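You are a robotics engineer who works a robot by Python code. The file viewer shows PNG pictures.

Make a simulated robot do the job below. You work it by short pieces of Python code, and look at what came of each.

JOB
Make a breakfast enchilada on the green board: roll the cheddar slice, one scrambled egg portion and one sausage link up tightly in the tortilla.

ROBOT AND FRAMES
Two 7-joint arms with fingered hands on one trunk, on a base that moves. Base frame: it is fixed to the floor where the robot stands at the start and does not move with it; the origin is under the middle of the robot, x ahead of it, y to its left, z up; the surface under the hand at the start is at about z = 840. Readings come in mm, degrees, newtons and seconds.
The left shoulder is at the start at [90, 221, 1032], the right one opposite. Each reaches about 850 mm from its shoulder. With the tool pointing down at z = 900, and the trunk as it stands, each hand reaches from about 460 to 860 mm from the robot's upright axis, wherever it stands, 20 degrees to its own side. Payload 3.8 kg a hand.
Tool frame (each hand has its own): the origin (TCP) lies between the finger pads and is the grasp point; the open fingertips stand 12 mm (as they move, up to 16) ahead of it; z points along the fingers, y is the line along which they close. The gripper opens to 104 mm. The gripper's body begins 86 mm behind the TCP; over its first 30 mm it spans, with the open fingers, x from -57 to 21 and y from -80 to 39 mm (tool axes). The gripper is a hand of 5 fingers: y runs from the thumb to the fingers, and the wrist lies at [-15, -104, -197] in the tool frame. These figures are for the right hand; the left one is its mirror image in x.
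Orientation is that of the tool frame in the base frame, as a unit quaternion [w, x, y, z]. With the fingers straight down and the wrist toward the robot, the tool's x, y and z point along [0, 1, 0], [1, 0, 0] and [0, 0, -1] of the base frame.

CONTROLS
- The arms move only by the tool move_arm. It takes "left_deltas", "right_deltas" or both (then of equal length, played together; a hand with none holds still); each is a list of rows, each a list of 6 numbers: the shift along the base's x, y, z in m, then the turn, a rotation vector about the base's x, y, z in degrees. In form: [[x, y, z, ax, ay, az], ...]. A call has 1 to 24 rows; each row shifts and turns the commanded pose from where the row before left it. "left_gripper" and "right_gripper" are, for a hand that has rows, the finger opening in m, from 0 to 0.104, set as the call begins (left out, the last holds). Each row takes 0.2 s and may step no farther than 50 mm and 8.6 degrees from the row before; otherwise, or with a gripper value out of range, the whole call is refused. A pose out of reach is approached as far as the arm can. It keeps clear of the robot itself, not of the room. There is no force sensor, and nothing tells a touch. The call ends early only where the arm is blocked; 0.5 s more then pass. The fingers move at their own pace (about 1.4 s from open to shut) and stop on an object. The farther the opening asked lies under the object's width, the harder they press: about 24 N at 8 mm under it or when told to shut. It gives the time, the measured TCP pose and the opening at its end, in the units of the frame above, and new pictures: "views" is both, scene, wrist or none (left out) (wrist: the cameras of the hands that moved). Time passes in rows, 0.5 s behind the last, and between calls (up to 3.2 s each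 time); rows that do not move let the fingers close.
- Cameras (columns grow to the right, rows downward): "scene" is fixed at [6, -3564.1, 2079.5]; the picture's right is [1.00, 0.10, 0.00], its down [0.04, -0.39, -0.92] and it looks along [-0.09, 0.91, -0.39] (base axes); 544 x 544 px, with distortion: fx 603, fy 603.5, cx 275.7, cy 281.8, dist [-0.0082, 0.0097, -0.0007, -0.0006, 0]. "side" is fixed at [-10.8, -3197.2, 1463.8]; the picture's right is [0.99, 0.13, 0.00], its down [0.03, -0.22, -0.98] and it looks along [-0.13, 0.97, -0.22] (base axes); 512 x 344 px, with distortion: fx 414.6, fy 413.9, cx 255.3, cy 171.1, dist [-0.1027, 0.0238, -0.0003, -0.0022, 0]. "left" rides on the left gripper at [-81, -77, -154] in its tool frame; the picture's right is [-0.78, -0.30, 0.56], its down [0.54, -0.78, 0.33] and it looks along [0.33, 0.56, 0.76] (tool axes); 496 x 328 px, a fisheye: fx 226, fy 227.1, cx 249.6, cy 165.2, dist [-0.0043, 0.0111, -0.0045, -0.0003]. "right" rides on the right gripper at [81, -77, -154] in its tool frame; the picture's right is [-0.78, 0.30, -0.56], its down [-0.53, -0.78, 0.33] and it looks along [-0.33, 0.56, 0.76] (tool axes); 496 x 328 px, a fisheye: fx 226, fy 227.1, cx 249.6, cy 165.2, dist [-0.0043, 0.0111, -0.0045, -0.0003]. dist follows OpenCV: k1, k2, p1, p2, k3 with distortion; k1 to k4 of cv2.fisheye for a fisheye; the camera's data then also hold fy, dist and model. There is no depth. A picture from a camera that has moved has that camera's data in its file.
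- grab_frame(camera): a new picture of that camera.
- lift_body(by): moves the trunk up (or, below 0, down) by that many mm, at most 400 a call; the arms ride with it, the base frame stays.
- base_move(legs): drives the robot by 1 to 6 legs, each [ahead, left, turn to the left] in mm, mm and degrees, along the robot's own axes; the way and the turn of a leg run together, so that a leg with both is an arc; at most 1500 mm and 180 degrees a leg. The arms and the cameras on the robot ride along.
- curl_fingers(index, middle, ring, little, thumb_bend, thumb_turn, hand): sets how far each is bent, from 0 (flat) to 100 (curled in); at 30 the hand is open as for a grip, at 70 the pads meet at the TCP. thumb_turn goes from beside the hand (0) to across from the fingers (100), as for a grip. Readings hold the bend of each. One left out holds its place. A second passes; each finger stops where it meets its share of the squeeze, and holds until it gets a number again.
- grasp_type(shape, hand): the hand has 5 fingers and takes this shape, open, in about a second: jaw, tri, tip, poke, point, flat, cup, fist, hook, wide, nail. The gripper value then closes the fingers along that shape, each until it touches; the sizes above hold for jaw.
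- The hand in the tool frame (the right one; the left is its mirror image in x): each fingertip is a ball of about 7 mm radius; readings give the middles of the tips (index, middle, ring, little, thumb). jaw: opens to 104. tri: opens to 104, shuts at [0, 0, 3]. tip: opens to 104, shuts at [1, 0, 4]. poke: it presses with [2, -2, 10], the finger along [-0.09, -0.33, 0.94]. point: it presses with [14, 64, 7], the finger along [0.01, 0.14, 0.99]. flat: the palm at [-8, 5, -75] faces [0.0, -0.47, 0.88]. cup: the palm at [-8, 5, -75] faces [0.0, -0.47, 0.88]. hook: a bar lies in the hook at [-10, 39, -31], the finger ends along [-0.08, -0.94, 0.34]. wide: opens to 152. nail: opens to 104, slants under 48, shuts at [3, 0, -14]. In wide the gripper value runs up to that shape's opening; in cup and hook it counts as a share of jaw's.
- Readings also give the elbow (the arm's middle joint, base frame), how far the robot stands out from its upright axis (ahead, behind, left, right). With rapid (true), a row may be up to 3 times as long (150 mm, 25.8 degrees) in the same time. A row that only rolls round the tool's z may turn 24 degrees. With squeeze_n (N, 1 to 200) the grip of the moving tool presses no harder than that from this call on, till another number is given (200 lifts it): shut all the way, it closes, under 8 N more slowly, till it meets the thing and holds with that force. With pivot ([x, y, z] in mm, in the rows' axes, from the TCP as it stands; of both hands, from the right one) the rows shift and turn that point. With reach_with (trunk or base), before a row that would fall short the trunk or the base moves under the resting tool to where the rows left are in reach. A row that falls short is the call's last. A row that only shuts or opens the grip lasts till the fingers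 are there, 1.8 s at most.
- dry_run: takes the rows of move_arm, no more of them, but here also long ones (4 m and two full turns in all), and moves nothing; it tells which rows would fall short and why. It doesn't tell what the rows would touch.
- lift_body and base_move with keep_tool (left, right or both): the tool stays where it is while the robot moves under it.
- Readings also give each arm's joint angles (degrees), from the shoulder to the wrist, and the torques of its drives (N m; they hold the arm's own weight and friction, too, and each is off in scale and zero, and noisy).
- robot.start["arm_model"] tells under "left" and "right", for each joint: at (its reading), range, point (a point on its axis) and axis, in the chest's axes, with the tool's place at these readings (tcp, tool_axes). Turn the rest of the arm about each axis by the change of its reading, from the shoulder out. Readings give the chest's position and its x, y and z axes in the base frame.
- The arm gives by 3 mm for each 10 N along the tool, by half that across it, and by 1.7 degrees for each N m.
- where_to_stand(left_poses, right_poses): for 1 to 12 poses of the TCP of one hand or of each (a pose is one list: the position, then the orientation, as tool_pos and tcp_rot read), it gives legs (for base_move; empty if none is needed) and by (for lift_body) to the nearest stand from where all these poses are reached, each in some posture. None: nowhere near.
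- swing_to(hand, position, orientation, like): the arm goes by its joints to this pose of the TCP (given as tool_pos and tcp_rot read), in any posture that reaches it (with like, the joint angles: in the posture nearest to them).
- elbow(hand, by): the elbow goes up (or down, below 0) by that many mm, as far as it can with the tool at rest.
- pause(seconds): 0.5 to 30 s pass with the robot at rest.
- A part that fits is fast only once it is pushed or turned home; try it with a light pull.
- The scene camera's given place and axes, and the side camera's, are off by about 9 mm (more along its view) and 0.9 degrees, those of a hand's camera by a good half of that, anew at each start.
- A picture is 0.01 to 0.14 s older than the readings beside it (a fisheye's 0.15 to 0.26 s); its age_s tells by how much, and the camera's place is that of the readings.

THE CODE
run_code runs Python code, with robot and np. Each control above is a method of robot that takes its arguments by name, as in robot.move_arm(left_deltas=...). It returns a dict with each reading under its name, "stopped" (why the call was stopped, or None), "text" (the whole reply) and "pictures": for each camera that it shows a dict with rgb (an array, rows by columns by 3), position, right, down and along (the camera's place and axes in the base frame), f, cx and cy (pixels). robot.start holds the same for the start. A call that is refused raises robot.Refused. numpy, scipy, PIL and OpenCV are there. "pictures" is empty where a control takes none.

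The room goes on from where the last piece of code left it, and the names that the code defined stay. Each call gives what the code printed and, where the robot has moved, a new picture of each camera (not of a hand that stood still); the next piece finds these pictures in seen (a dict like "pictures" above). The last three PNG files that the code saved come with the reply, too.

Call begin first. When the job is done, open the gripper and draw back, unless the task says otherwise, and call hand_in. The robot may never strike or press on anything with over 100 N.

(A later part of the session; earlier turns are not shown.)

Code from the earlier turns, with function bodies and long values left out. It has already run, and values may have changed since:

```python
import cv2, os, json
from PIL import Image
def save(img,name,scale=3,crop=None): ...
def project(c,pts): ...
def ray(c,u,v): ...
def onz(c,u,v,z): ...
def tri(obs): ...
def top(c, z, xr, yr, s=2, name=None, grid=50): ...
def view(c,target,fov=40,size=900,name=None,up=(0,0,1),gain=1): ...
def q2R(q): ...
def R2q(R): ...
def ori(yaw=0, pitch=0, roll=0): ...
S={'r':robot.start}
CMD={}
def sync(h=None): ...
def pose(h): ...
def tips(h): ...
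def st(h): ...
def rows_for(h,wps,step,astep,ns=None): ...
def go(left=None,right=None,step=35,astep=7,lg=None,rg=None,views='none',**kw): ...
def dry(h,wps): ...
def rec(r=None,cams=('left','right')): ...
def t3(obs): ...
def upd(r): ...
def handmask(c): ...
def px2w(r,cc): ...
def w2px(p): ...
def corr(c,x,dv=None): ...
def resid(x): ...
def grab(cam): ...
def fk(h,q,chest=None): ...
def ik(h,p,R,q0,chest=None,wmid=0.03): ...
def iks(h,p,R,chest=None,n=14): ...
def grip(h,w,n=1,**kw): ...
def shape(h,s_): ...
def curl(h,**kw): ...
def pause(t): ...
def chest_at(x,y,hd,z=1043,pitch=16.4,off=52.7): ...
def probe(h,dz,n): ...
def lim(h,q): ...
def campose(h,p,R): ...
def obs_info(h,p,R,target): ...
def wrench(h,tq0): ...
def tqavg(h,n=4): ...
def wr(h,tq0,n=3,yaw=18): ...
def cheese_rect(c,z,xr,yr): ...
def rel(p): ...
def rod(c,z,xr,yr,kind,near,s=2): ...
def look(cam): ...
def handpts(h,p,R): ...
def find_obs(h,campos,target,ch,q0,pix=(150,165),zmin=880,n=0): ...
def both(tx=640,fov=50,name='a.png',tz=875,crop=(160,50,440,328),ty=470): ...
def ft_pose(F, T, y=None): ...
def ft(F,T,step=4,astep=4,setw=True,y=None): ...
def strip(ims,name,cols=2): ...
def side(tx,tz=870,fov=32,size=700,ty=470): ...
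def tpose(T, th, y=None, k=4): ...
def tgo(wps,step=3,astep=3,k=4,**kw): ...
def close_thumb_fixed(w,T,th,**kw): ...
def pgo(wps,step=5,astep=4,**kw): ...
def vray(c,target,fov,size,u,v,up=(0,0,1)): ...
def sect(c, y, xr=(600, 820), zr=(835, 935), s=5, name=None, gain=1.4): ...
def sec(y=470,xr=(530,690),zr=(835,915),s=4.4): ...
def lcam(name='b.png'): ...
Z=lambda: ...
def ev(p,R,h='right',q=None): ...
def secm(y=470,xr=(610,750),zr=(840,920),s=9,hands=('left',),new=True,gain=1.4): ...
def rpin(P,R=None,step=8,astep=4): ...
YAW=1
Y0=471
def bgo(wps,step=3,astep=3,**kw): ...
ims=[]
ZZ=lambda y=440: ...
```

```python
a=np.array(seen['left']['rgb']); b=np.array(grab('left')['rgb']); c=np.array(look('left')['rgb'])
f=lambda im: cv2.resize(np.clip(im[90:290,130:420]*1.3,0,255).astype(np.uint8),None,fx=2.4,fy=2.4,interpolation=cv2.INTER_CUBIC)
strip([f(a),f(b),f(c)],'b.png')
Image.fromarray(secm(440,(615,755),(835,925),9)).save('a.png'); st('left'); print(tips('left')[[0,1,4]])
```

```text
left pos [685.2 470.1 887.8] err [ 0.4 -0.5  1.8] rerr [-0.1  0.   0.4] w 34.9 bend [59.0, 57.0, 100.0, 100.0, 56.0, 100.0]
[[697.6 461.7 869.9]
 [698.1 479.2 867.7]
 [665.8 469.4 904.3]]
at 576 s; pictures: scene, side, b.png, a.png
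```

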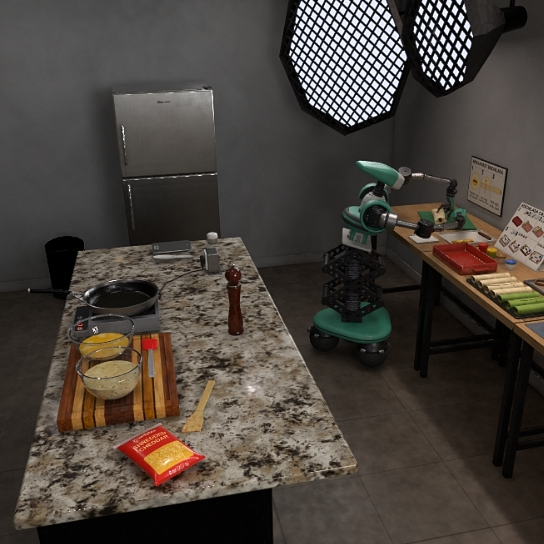

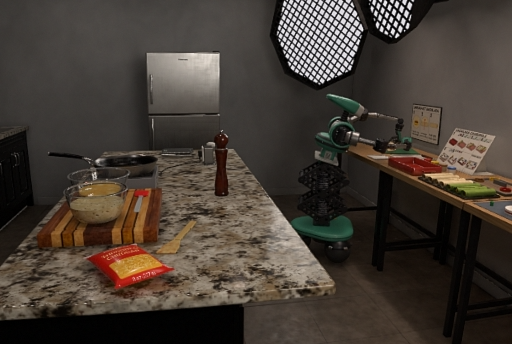

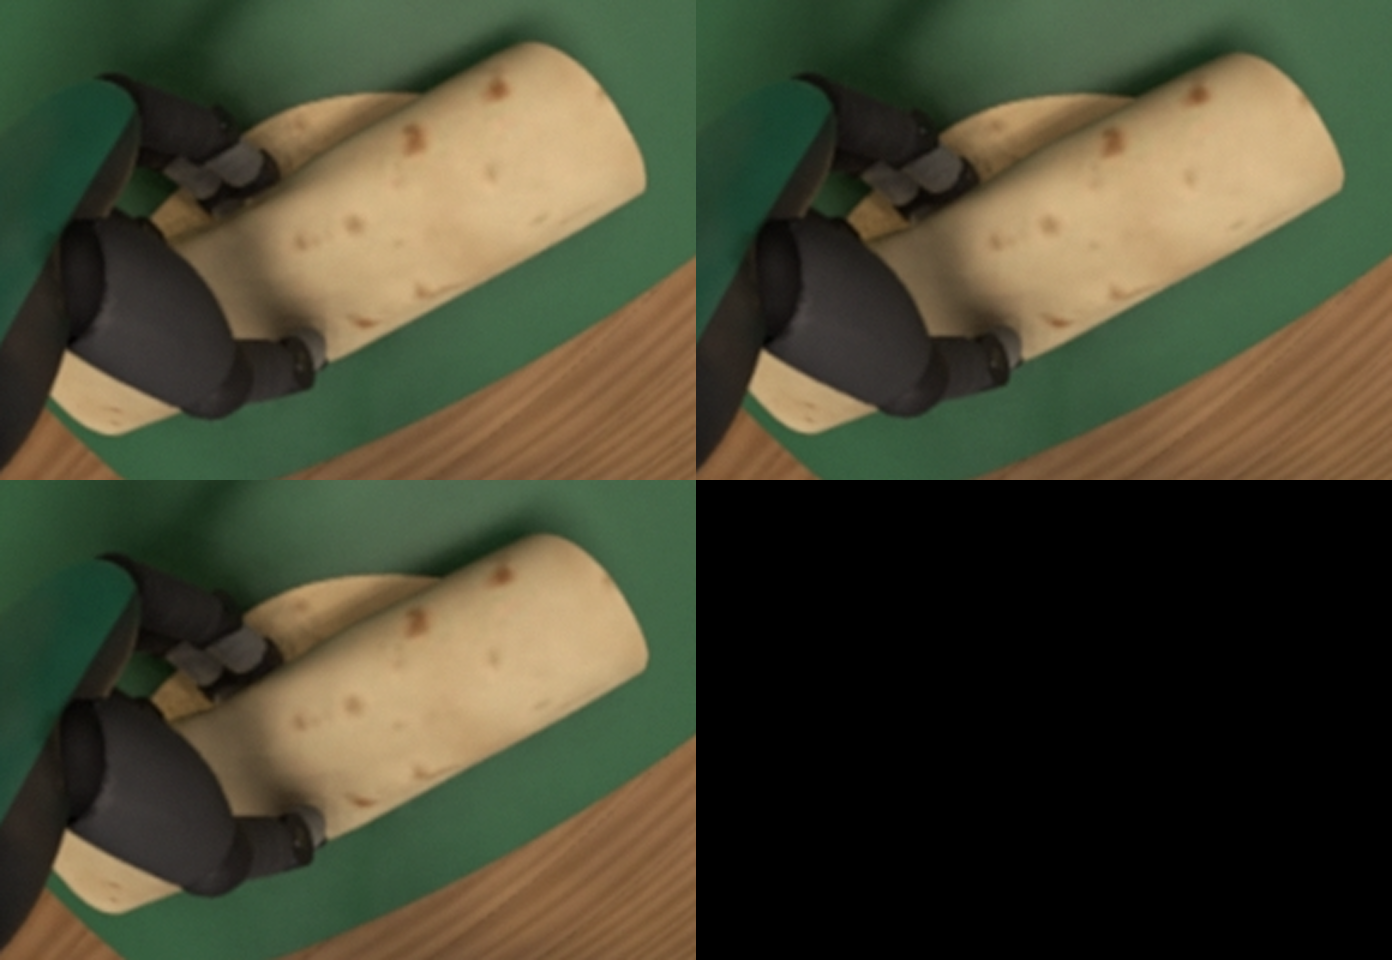

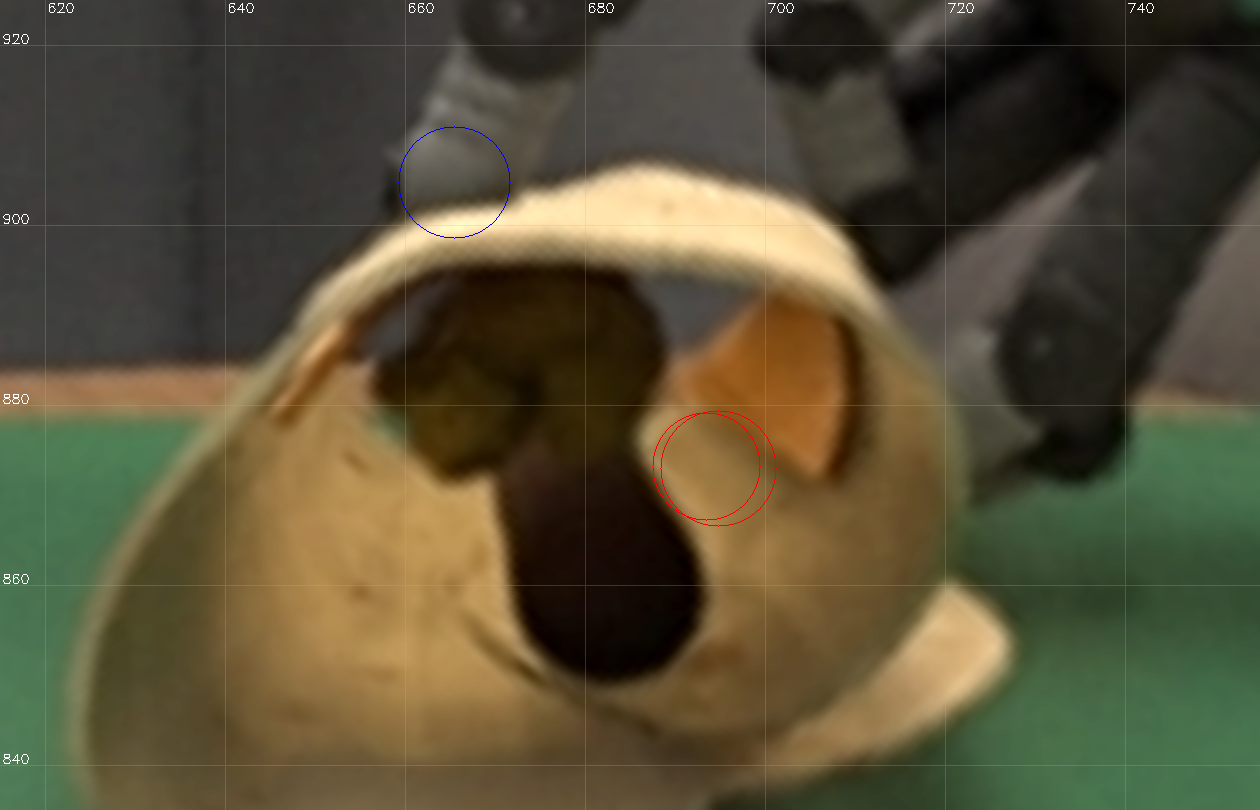

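```python
grip('left',30,squeeze_n=2.5); st('left')
cl=look('left'); top(cl,853,(600,800),(330,620),4,'b.png',grid=20); print(cl['position'])
Image.fromarray(secm(410,(615,755),(835,925),9)).save('a.png')
for yaw,pit,ro in [(96,38,-4),(90,38,-4),(100,38,-4),(96,42,-4)]:
    R=ori(yaw,pit,ro); print(yaw,pit,ro); ev(np.array([720,428,860.5])-R.apply([2.4,6.3,4.2]),R)
```

```text
left pos [685.7 469.  887.3] err [ 0.9 -1.6  1.3] rerr [-0.1  0.   0.4] w 35.1 bend [59.0, 58.0, 100.0, 100.0, 55.0, 100.0]
[ 746.8  387.6 1048.7]
96 38 -4
[723. 421. 860.] e2.2 [ 97. -23. -89.  15. -20.  56.  87.] cam [654. 257. 928.] low [858. 892. 905. 858. 896. 882. 897. 897. 893.] elb [475.  41. 994.] wr [750. 218. 952.]
90 38 -4
[722. 420. 860.] e0.0 [ 94. -12. -84.  38. -33.  41.  98.] cam [636. 265. 928.] low [858. 892. 905. 858. 896. 882. 897. 897. 893.] elb [495. -11. 980.] wr [731. 217. 952.]
100 38 -4
[724. 421. 860.] e10.9 [ 97. -23. -90.  15. -18.  58.  86.] cam [666. 253. 928.] low [858. 892. 905. 858. 896. 882. 897. 897. 893.] elb [475.  41. 995.] wr [751. 216. 953.]
96 42 -4
[723. 421. 860.] e2.6 [ 96. -23. -89.  14. -15.  57.  83.] cam [655. 253. 917.] low [856. 892. 904. 853. 893. 876. 887. 882. 882.] elb [474.  41. 987.] wr [751. 212. 937.]
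at 582 s; pictures: scene, side, b.png, a.png
```

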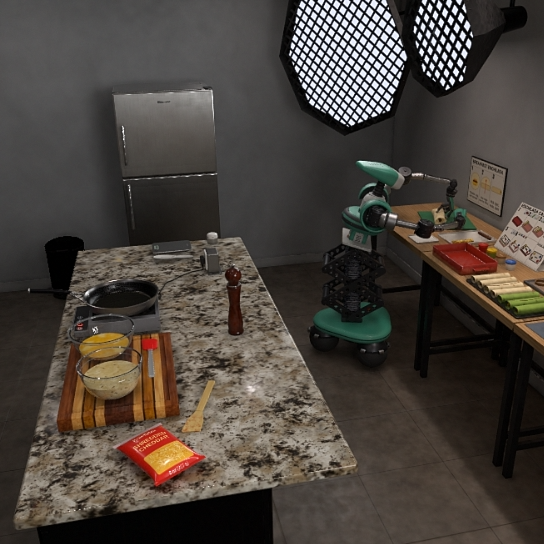

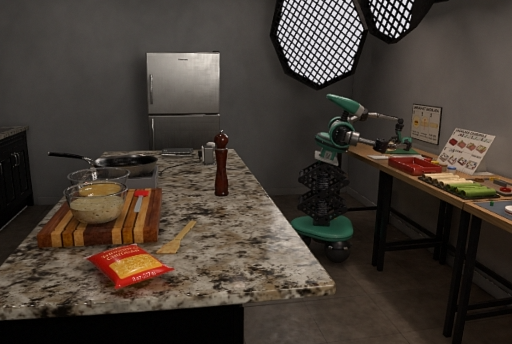

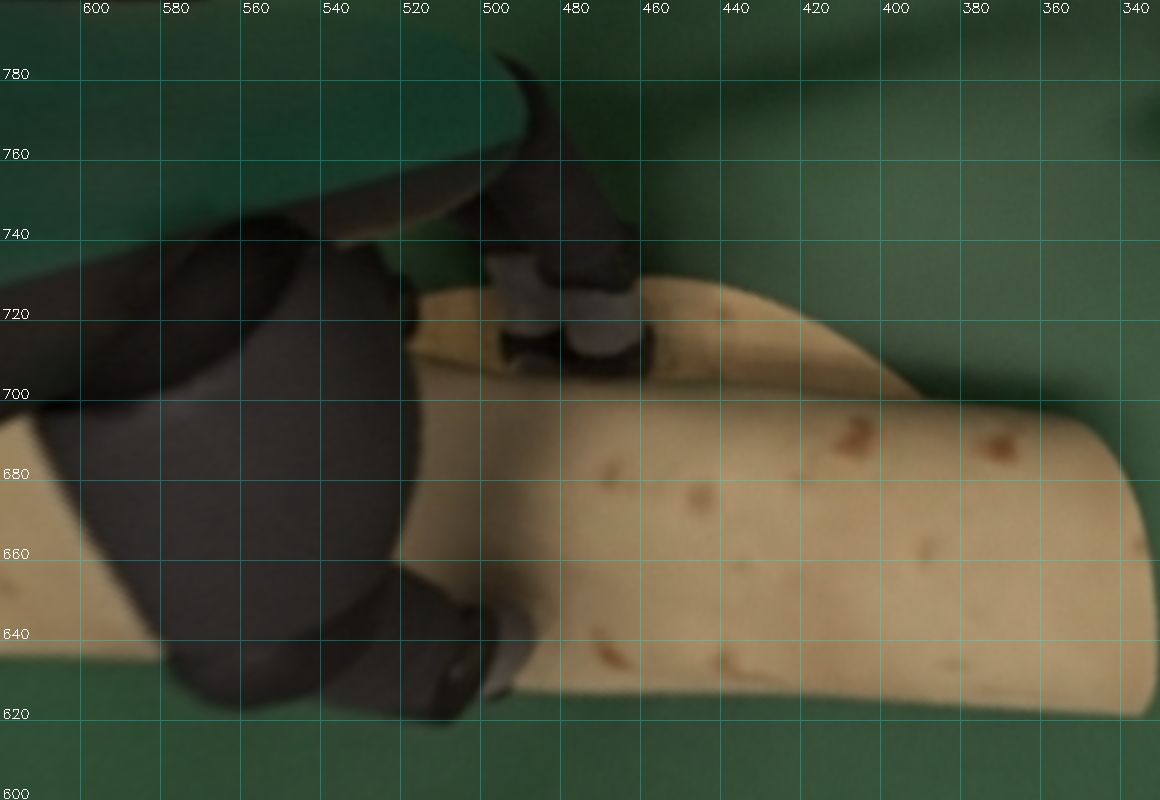

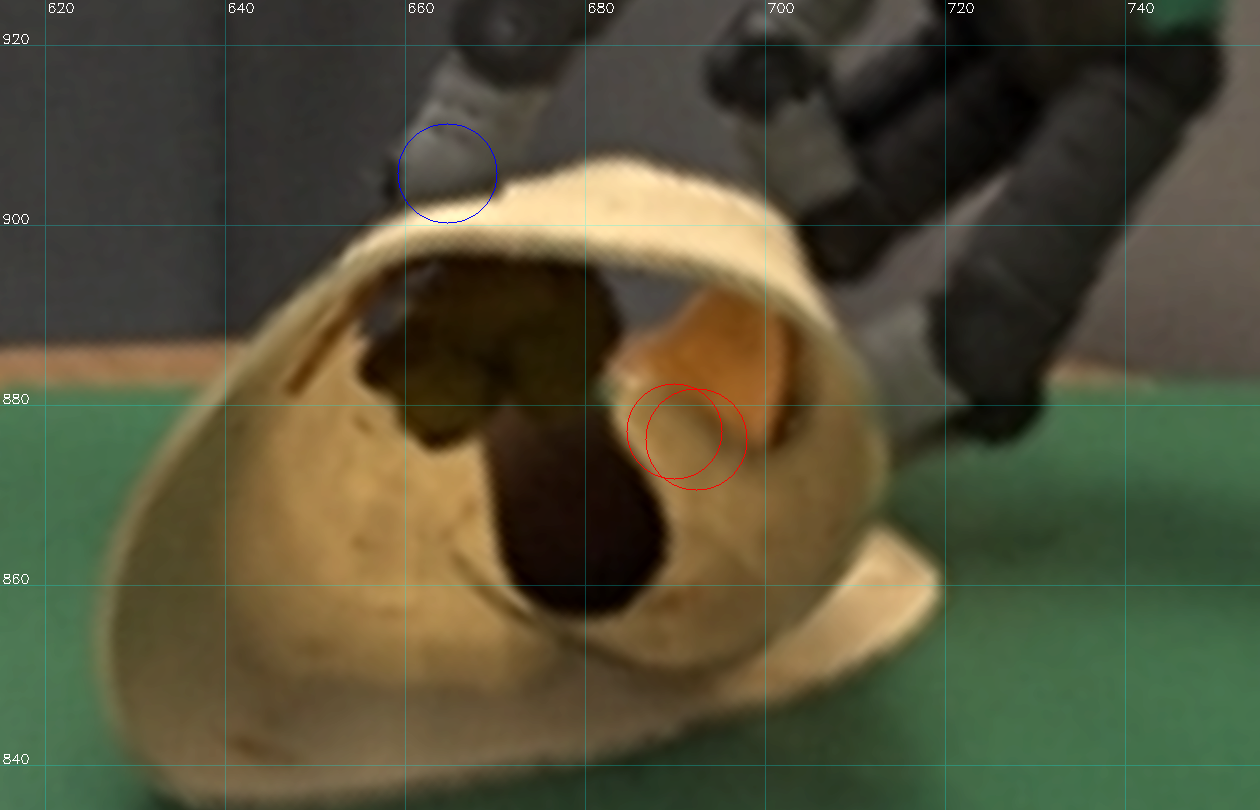

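```python
go(right=(np.array([770,330,925.]),ori(82,46,-10)),step=14,astep=4)
shape('right','poke')
RP=ori(88,38,-2)
rpin([735,385,912],step=14); rpin([722,428,892],step=10); print(S['r']['right_joint angles']); st('left')
cl=look('left'); save(cl,'b.png',2.6)
Image.fromarray(secm(430,(615,775),(835,935),8,hands=('left','right'))).save('a.png')
```

```text
Rtip [734.  374.7 905.2] err [ 0.1 -3.4 -3.8] tq [18.73, -0.51, 6.14, -0.3, 0.79, -0.2, 0.02] elb [511.5, -62.0, 1044.0]
Rtip [723.  425.1 888.9] err [ 1.  -2.9 -3.1] tq [18.31, -0.98, 5.26, 0.3, 0.62, -0.39, -0.06] elb [499.3, -13.6, 1021.5]
[104.1, -11.5, -98.7, 39.4, -11.5, 37.5, 97.2]
left pos [685.9 469.  887.2] err [ 1.1 -1.6  1.2] rerr [-0.2 -0.1  0.4] w 35.0 bend [59.0, 58.0, 98.0, 100.0, 55.0, 100.0]
at 589 s; pictures: scene, right, side, b.png, a.png
```

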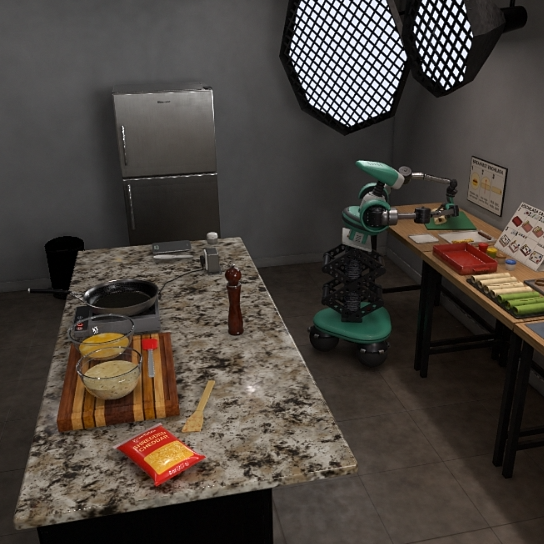

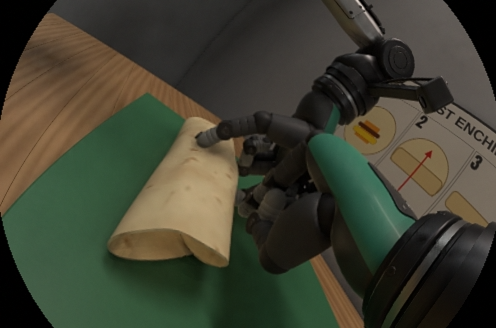

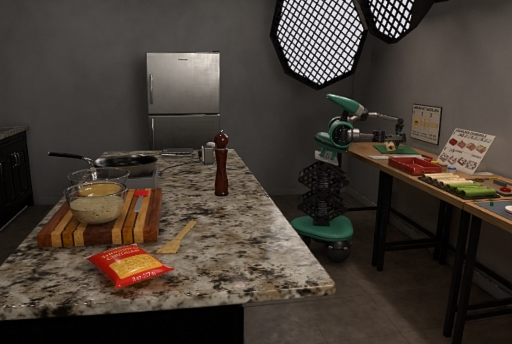

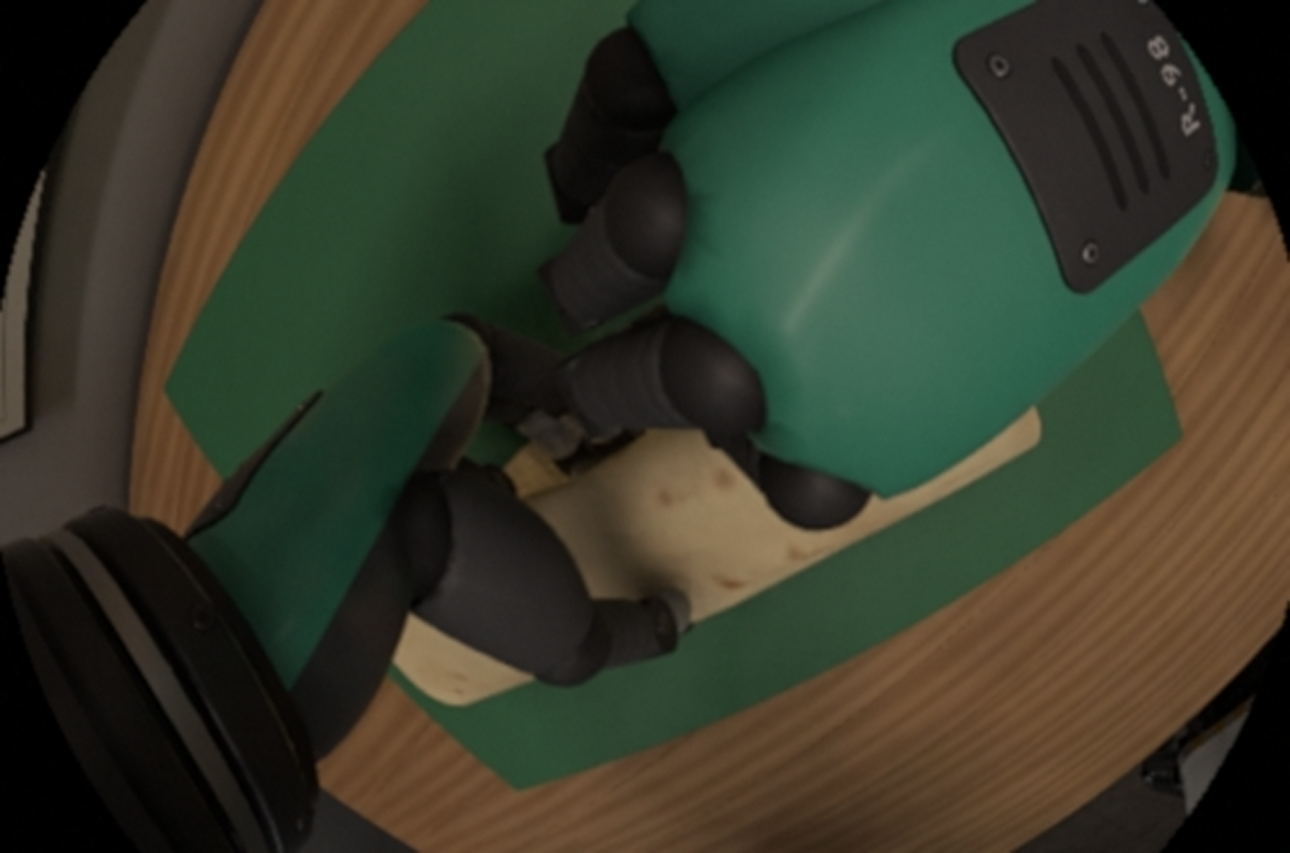

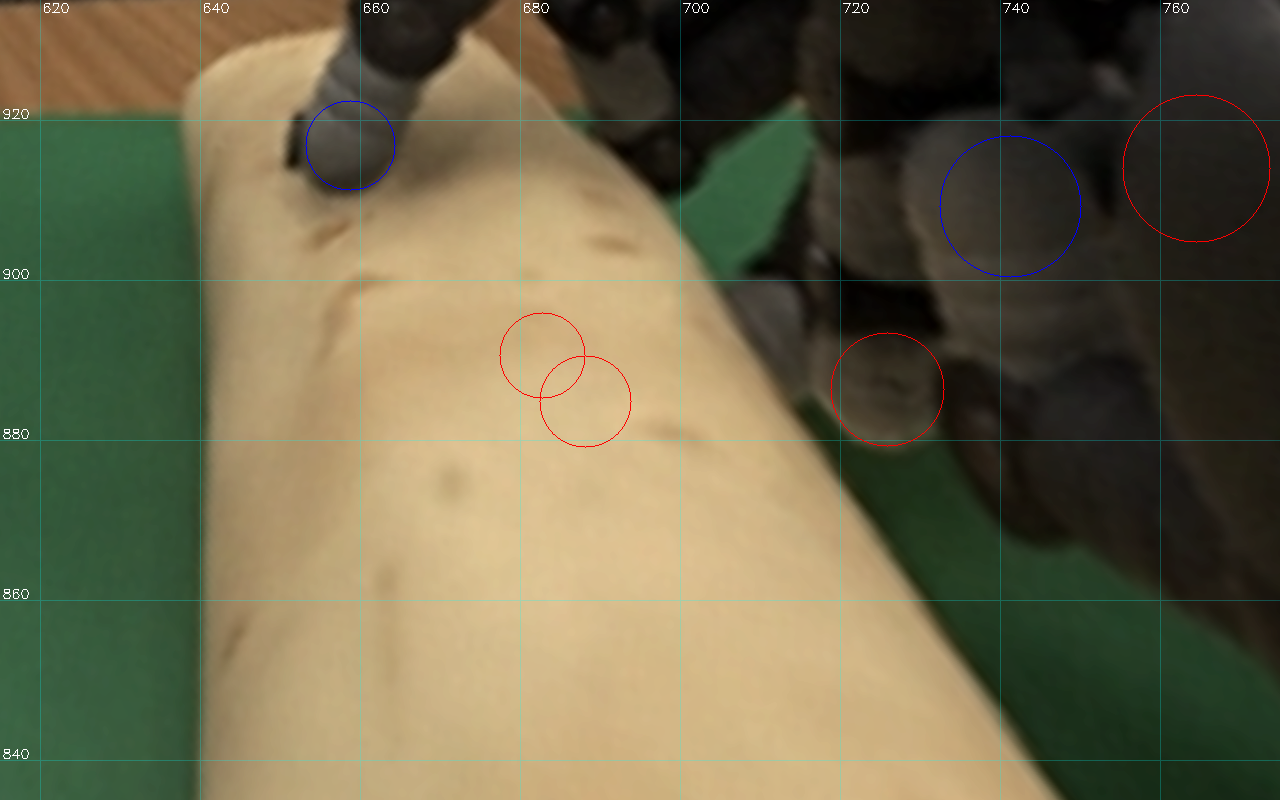

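```python
rpin([718,434,872],step=4)
rpin([717.5,435,866],step=2); rpin([717.5,435,863],step=2); rpin([717.5,435,860.5],step=2); st('left')
cl=look('left'); save(cl,'b.png',2.6)
Image.fromarray(secm(410,(615,775),(825,925),8,hands=('left','right'))).save('a.png')
```

```text
Rtip [719.5 432.2 869.7] err [ 1.5 -1.8 -2.3] tq [17.91, -1.27, 4.79, 0.37, 0.71, -0.21, -0.04] elb [497.0, -5.4, 1009.8]
Rtip [719.  431.9 863.6] err [ 1.5 -3.1 -2.4] tq [17.73, -2.26, 5.22, 0.71, 0.76, -0.15, -0.01] elb [495.0, -2.9, 1009.3]
Rtip [719.1 432.1 860.3] err [ 1.6 -2.9 -2.7] tq [17.79, -2.35, 5.46, 0.67, 0.69, -0.2, -0.05] elb [495.6, -0.9, 1004.3]
Rtip [718.7 433.  858.8] err [ 1.2 -2.  -1.7] tq [17.18, -1.94, 3.86, 1.19, 0.45, -0.2, -0.05] elb [492.6, 0.5, 1004.4]
left pos [685.8 468.9 887.2] err [ 1.  -1.7  1.2] rerr [-0.1 -0.1  0.3] w 35.0 bend [59.0, 58.0, 98.0, 100.0, 55.0, 100.0]
at 594 s; pictures: scene, right, side, b.png, a.png
```

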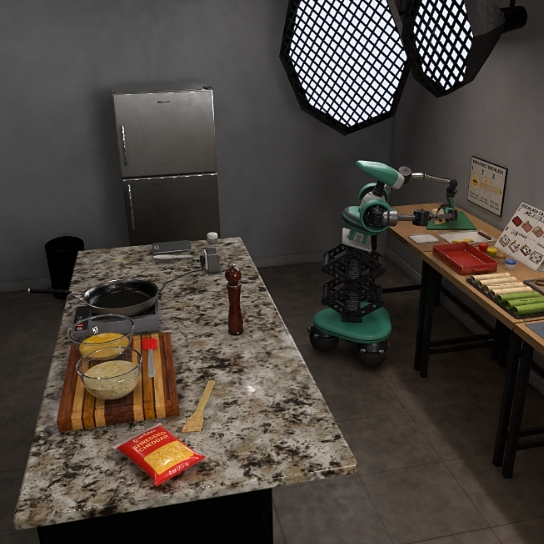

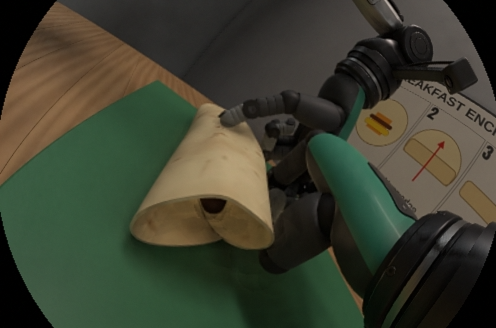

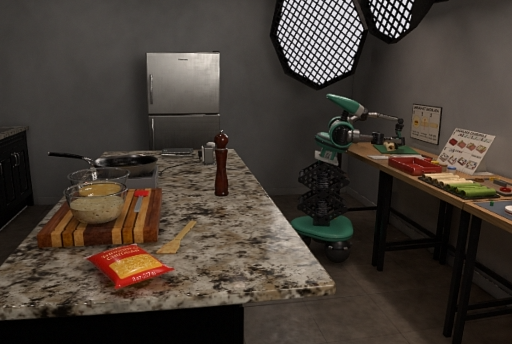

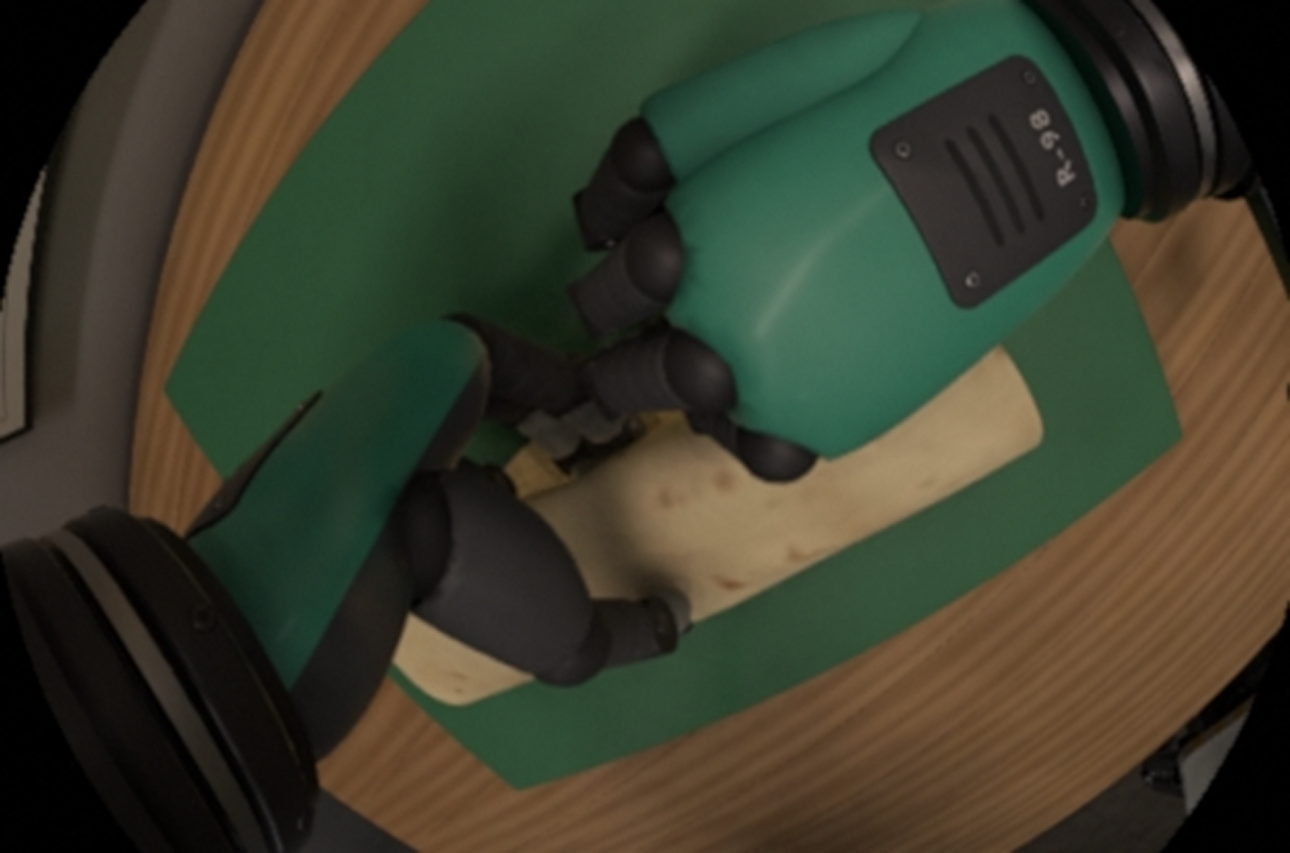

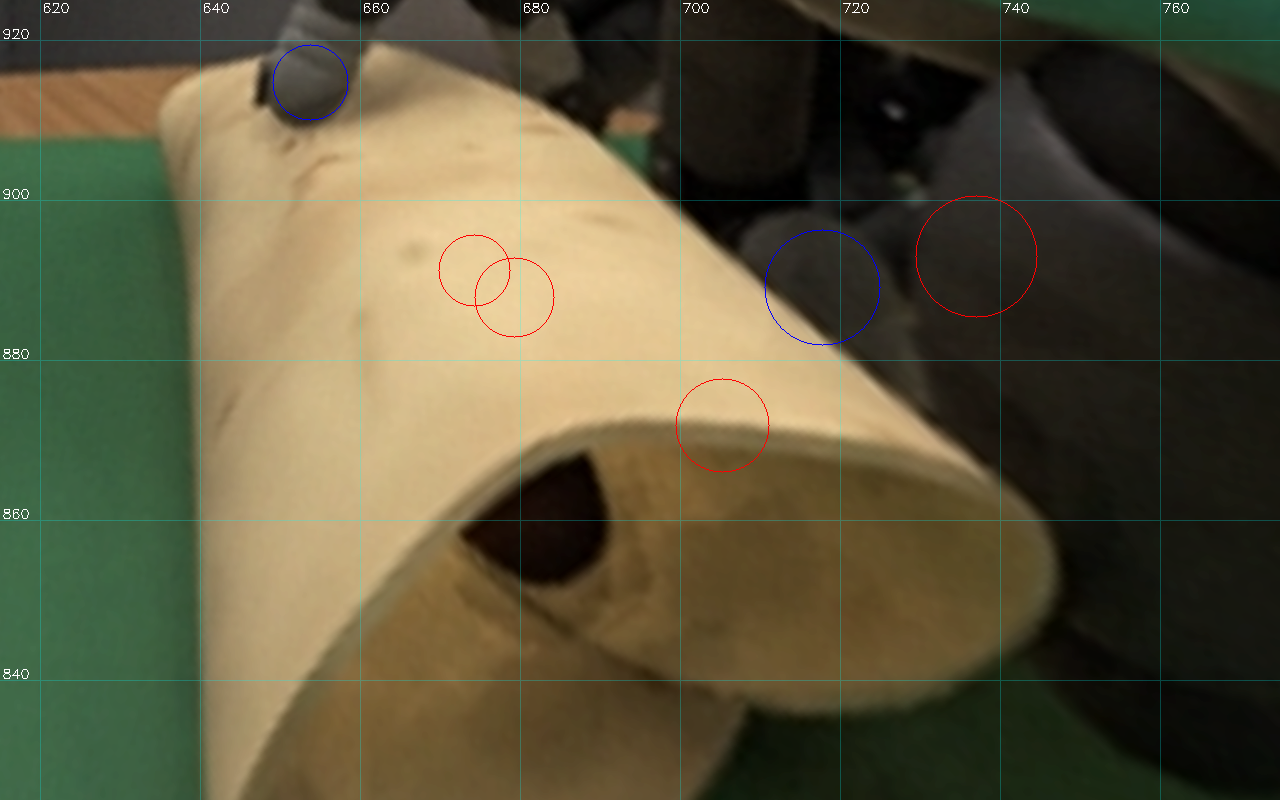

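```python
rpin([717.5,435,858.5],step=2)
ims=[]; ZZ=lambda y=410: ims.append(secm(y,(590,750),(825,925),4.3))
ZZ()
tgo([(693,867.5,-43)],k=0,step=1.5); ZZ()
tgo([(687,866,-38)],k=0,step=1.5); ZZ()
strip(ims,'a.png'); print(tips('right')[0], S['r']['right_joint torques'])
```

```text
Rtip [720.4 433.2 859.1] err [ 3.3 -2.8 -0.5] tq [15.16, -2.07, 3.55, 1.42, 0.15, -0.07, -0.05] elb [496.3, -1.3, 1004.0]
w 34.7 I [694.9 870.3] M [694.1 868.8] T [658.5 903.8] err [ 1.4 -1.7  2. ] tq [-0.31, -0.12, -0.15] elb [415.6, 535.8, 1146.4]
w 35.0 I [688.3 872.1] M [690.  870.5] T [650.6 901.1] err [ 2.5 -1.7  4.2] tq [-0.24, -0.41, -0.12] elb [390.2, 554.5, 1152.7]
[717.6 428.7 859.7] [13.65, -0.32, 1.13, -0.1, -0.56, 0.14, -0.14]
at 600 s; pictures: scene, left, side, a.png
```

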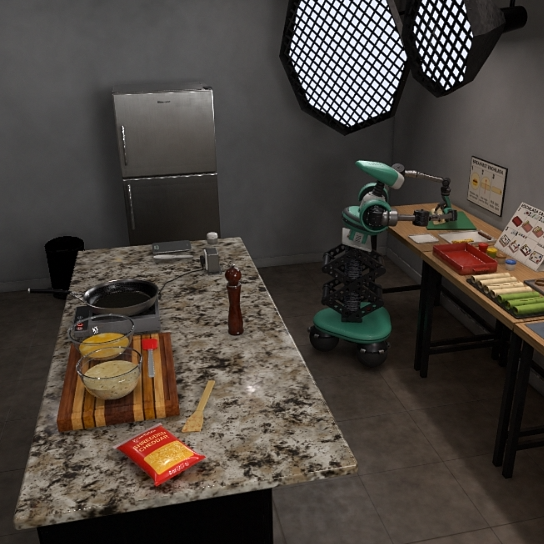

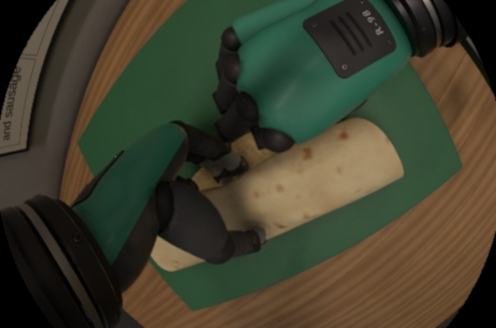

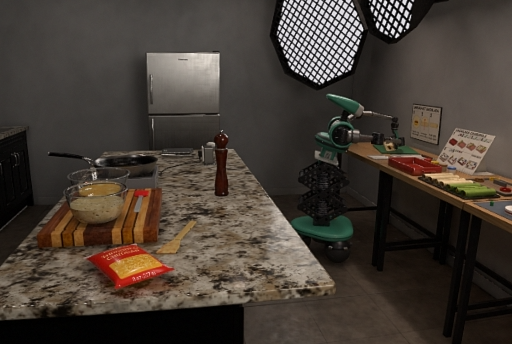

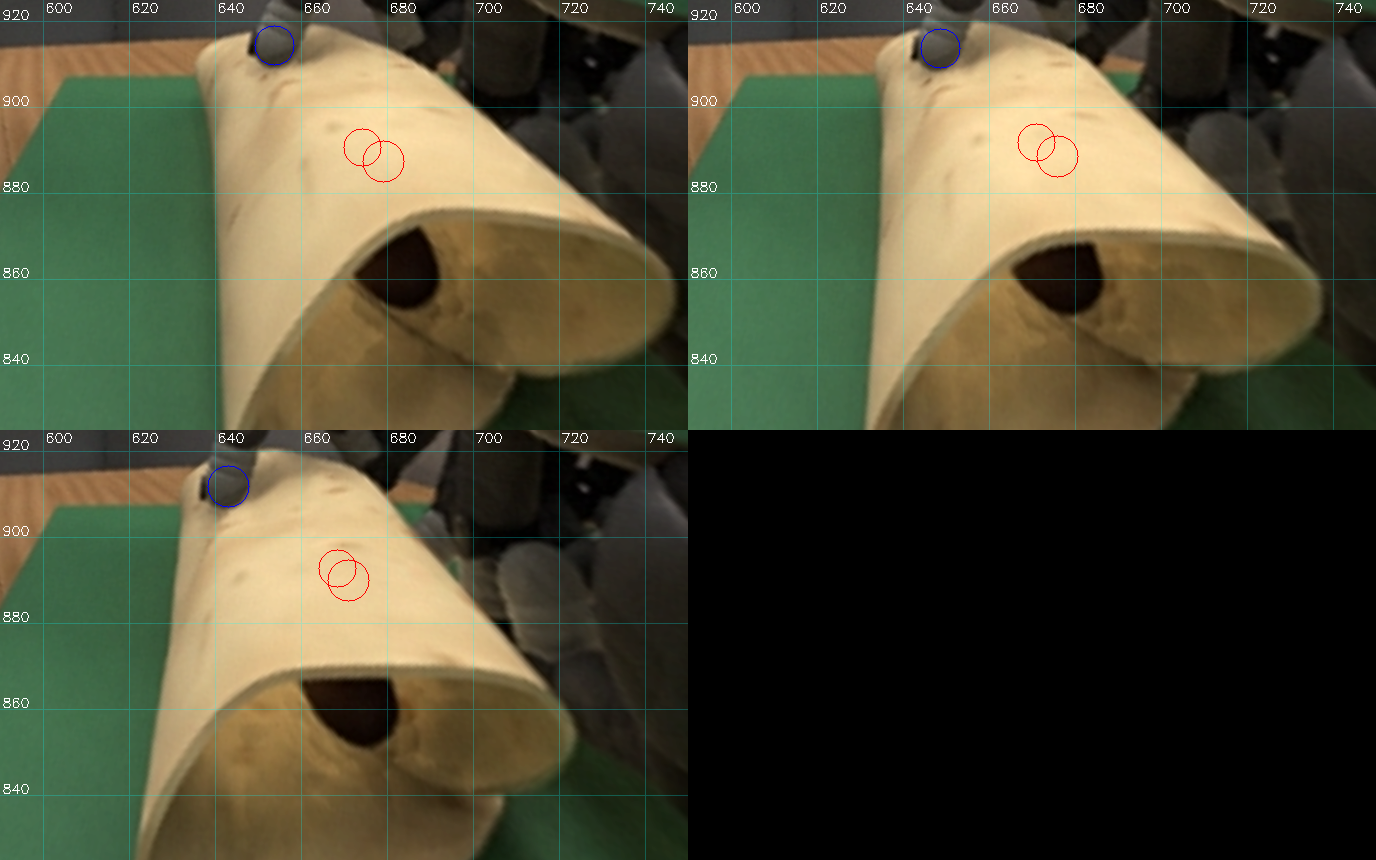

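```python
rpin([717.5,435,860],step=2)
ims=[]
tgo([(694,869,-43)],k=0,step=1.5); ZZ()
tgo([(699,867.5,-47)],k=0,step=1.5); ZZ()
strip(ims,'a.png'); print(tips('right')[0], S['r']['right_joint torques'], S['r']['chest position'])
```

```text
Rtip [716.  428.  860.7] err [-0.5 -3.1  1.7] tq [15.33, -0.9, 2.6, 0.59, -0.14, 0.03, -0.03] elb [492.9, 3.8, 1006.8]
w 34.3 I [693.  871.6] M [693.8 869.1] T [658.2 903.4] err [-0.3 -1.7  1.7] tq [-0.35, 0.34, -0.19] elb [414.6, 536.3, 1148.3]
w 33.7 I [698.8 871.8] M [698.1 870.1] T [666.  906.5] err [-0.  -2.6  2.9] tq [-0.33, 0.31, -0.1] elb [437.2, 518.0, 1139.3]
[718.4 430.1 859.6] [16.12, -2.1, 3.73, 0.86, 0.23, -0.49, -0.2] [182.5, 122.3, 1046.3]
at 606 s; pictures: scene, right, left, side, a.png
```

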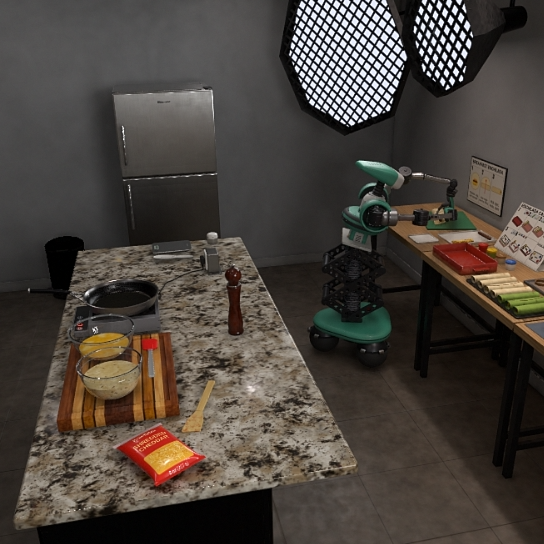

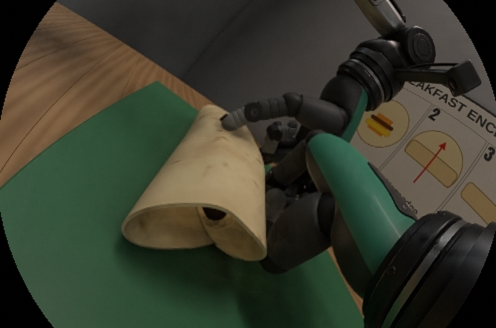

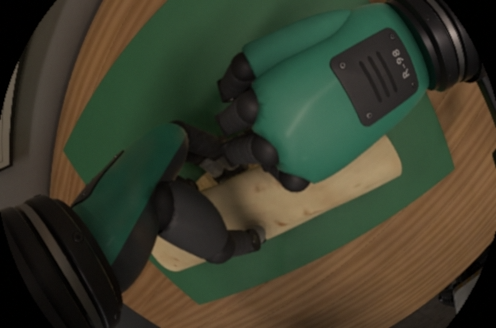

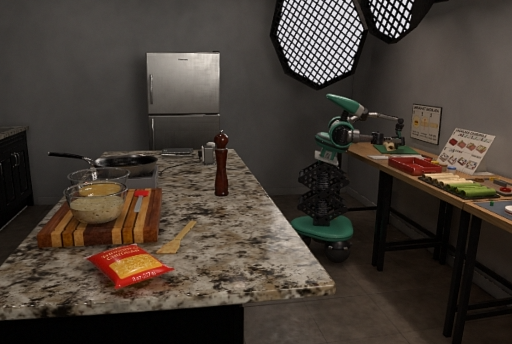

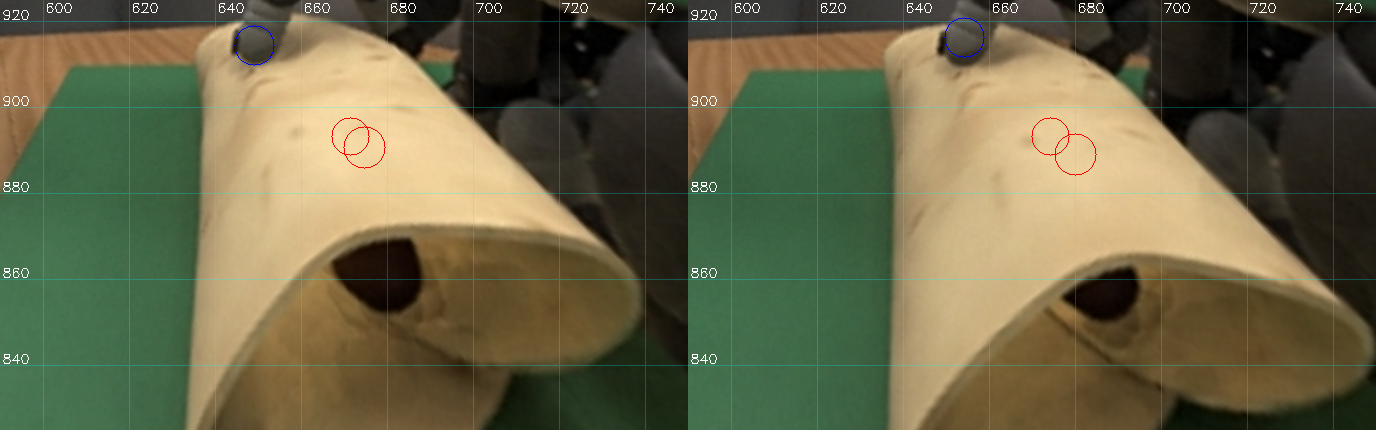

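```python
def fset(F,th,w,step=2,astep=3,**kw):
    R=ori(YAW,th); go(left=(np.array([F[0],Y0,F[1]])-R.apply([0,w/2+7.3,4]),R),lg=w,step=step,astep=astep,**kw)
    t=tips('left'); print('w %.1f'%S['r']['left_grip_width'],'I',t[0][[0,2]],'M',t[1][[0,2]],'T',t[4][[0,2]],'err',np.round(pose('left')[0]-CMD['left'][0],1),'tq',S['r']['left_joint torques'][4:],'| R',tips('right')[0],S['r']['right_joint torques'][4])
ims=[]
fset((700,869),-45,41,step=5); ZZ()
fset((701,866),-41,48,step=5); ZZ()
fset((702,863.5),-37,57,step=5); ZZ()
strip(ims,'a.png')
```

```text
w 40.1 I [699.7 870.4] M [698.3 870.9] T [659.8 910.6] err [-0.3 -1.8  1. ] tq [-0.13, 0.02, -0.14] | R [717.1 431.5 858.3] 0.14
w 47.1 I [700.3 868. ] M [699.8 867.1] T [653.4 908.9] err [-0.5 -0.7  1.4] tq [-0.11, 0.01, -0.15] | R [716.2 428.4 857.9] -0.01
w 55.2 I [699.4 864.2] M [699.7 864.1] T [644.5 907.4] err [-1.4 -1.8  0.4] tq [-0.19, 0.21, -0.16] | R [718.  430.2 859.2] 0.27
at 615 s; pictures: scene, left, side, a.png
```

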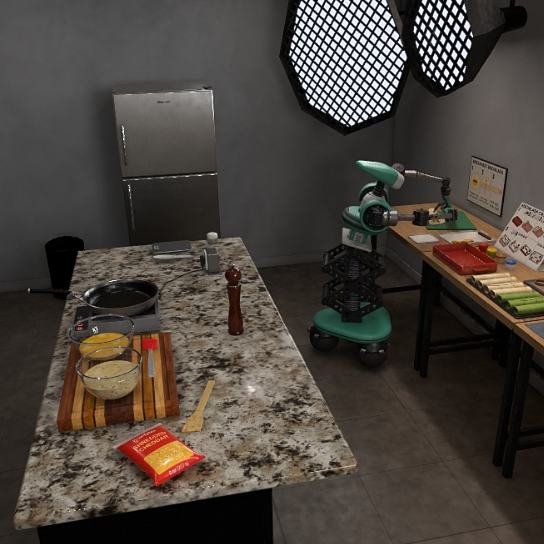

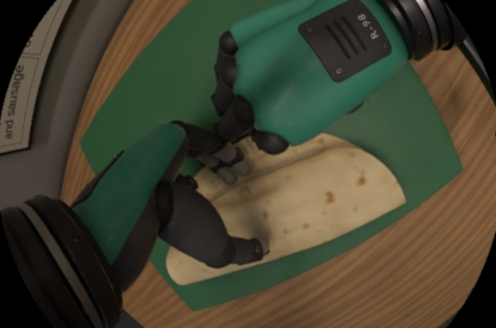

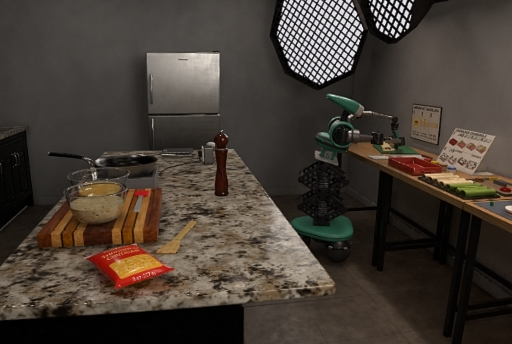

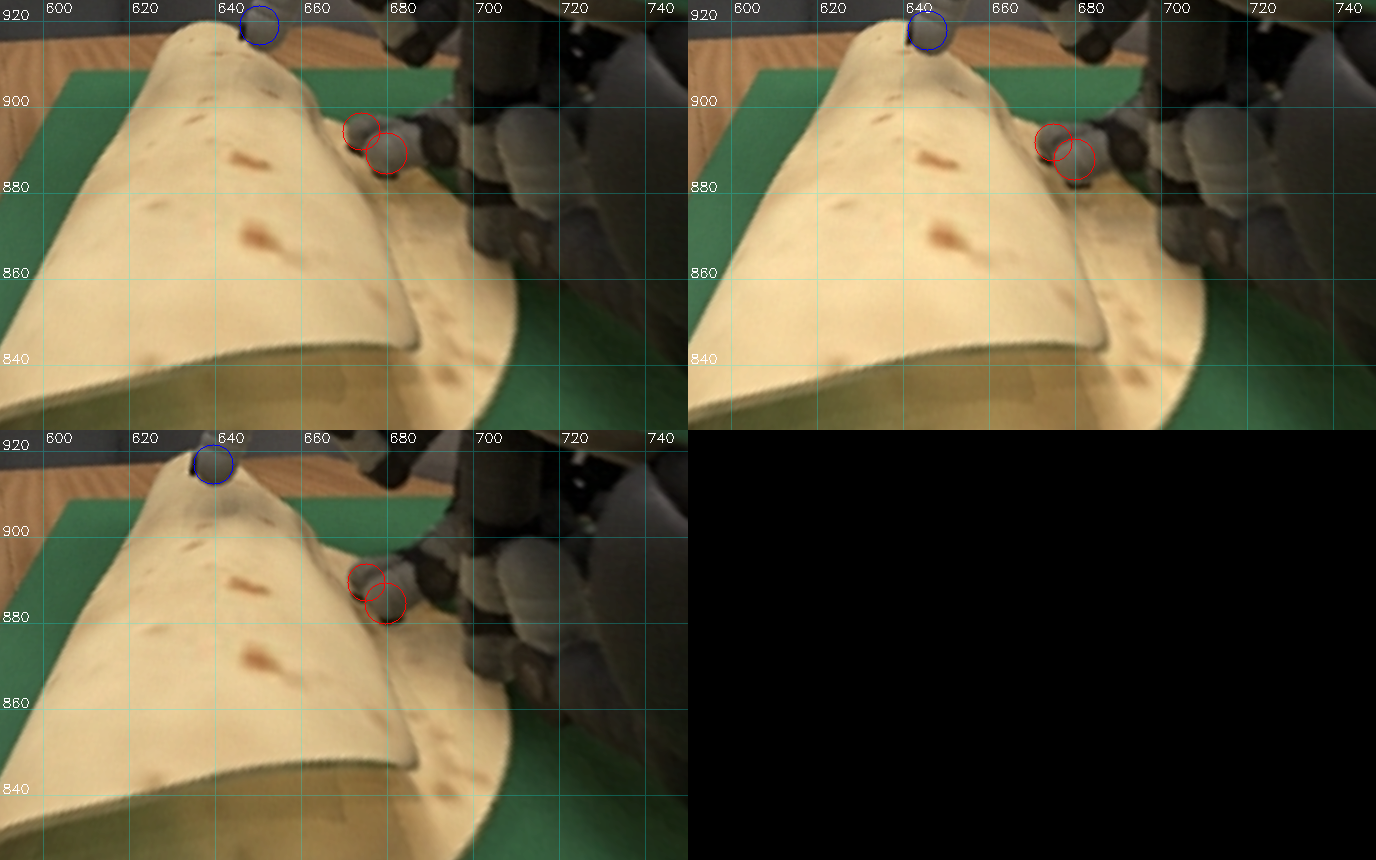

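```python
def to_obs(x=775):
    p=tips('right')[0]; rpin([p[0]+1,p[1]+2,p[2]+22],step=6); rpin([max(p[0],720),370,915],step=14)
    shape('right','fist')
    go(right=[(np.array([x-10,330,922.]),ori(82,50,-12)),(np.array([x,335,906.]),ori(78,55,-15))],step=14,astep=4)
to_obs(770)
Image.fromarray(secm(410,(590,740),(835,920),9)).save('a.png')
cl=look('left'); top(cl,870,(580,780),(330,620),4,'b.png',grid=20)
```

```text
Rtip [720.1 434.  878.1] err [ 1.  -2.4 -2.9] tq [17.44, -0.93, 5.21, 0.54, 0.77, -0.29, -0.08] elb [495.2, 0.7, 1014.3]
Rtip [720.3 368.5 913.8] err [ 0.2 -2.5 -2.1] tq [18.13, -1.03, 6.41, -0.17, 0.67, -0.28, -0.04] elb [510.6, -84.4, 1038.2]
at 622 s; pictures: scene, right, side, a.png, b.png
```

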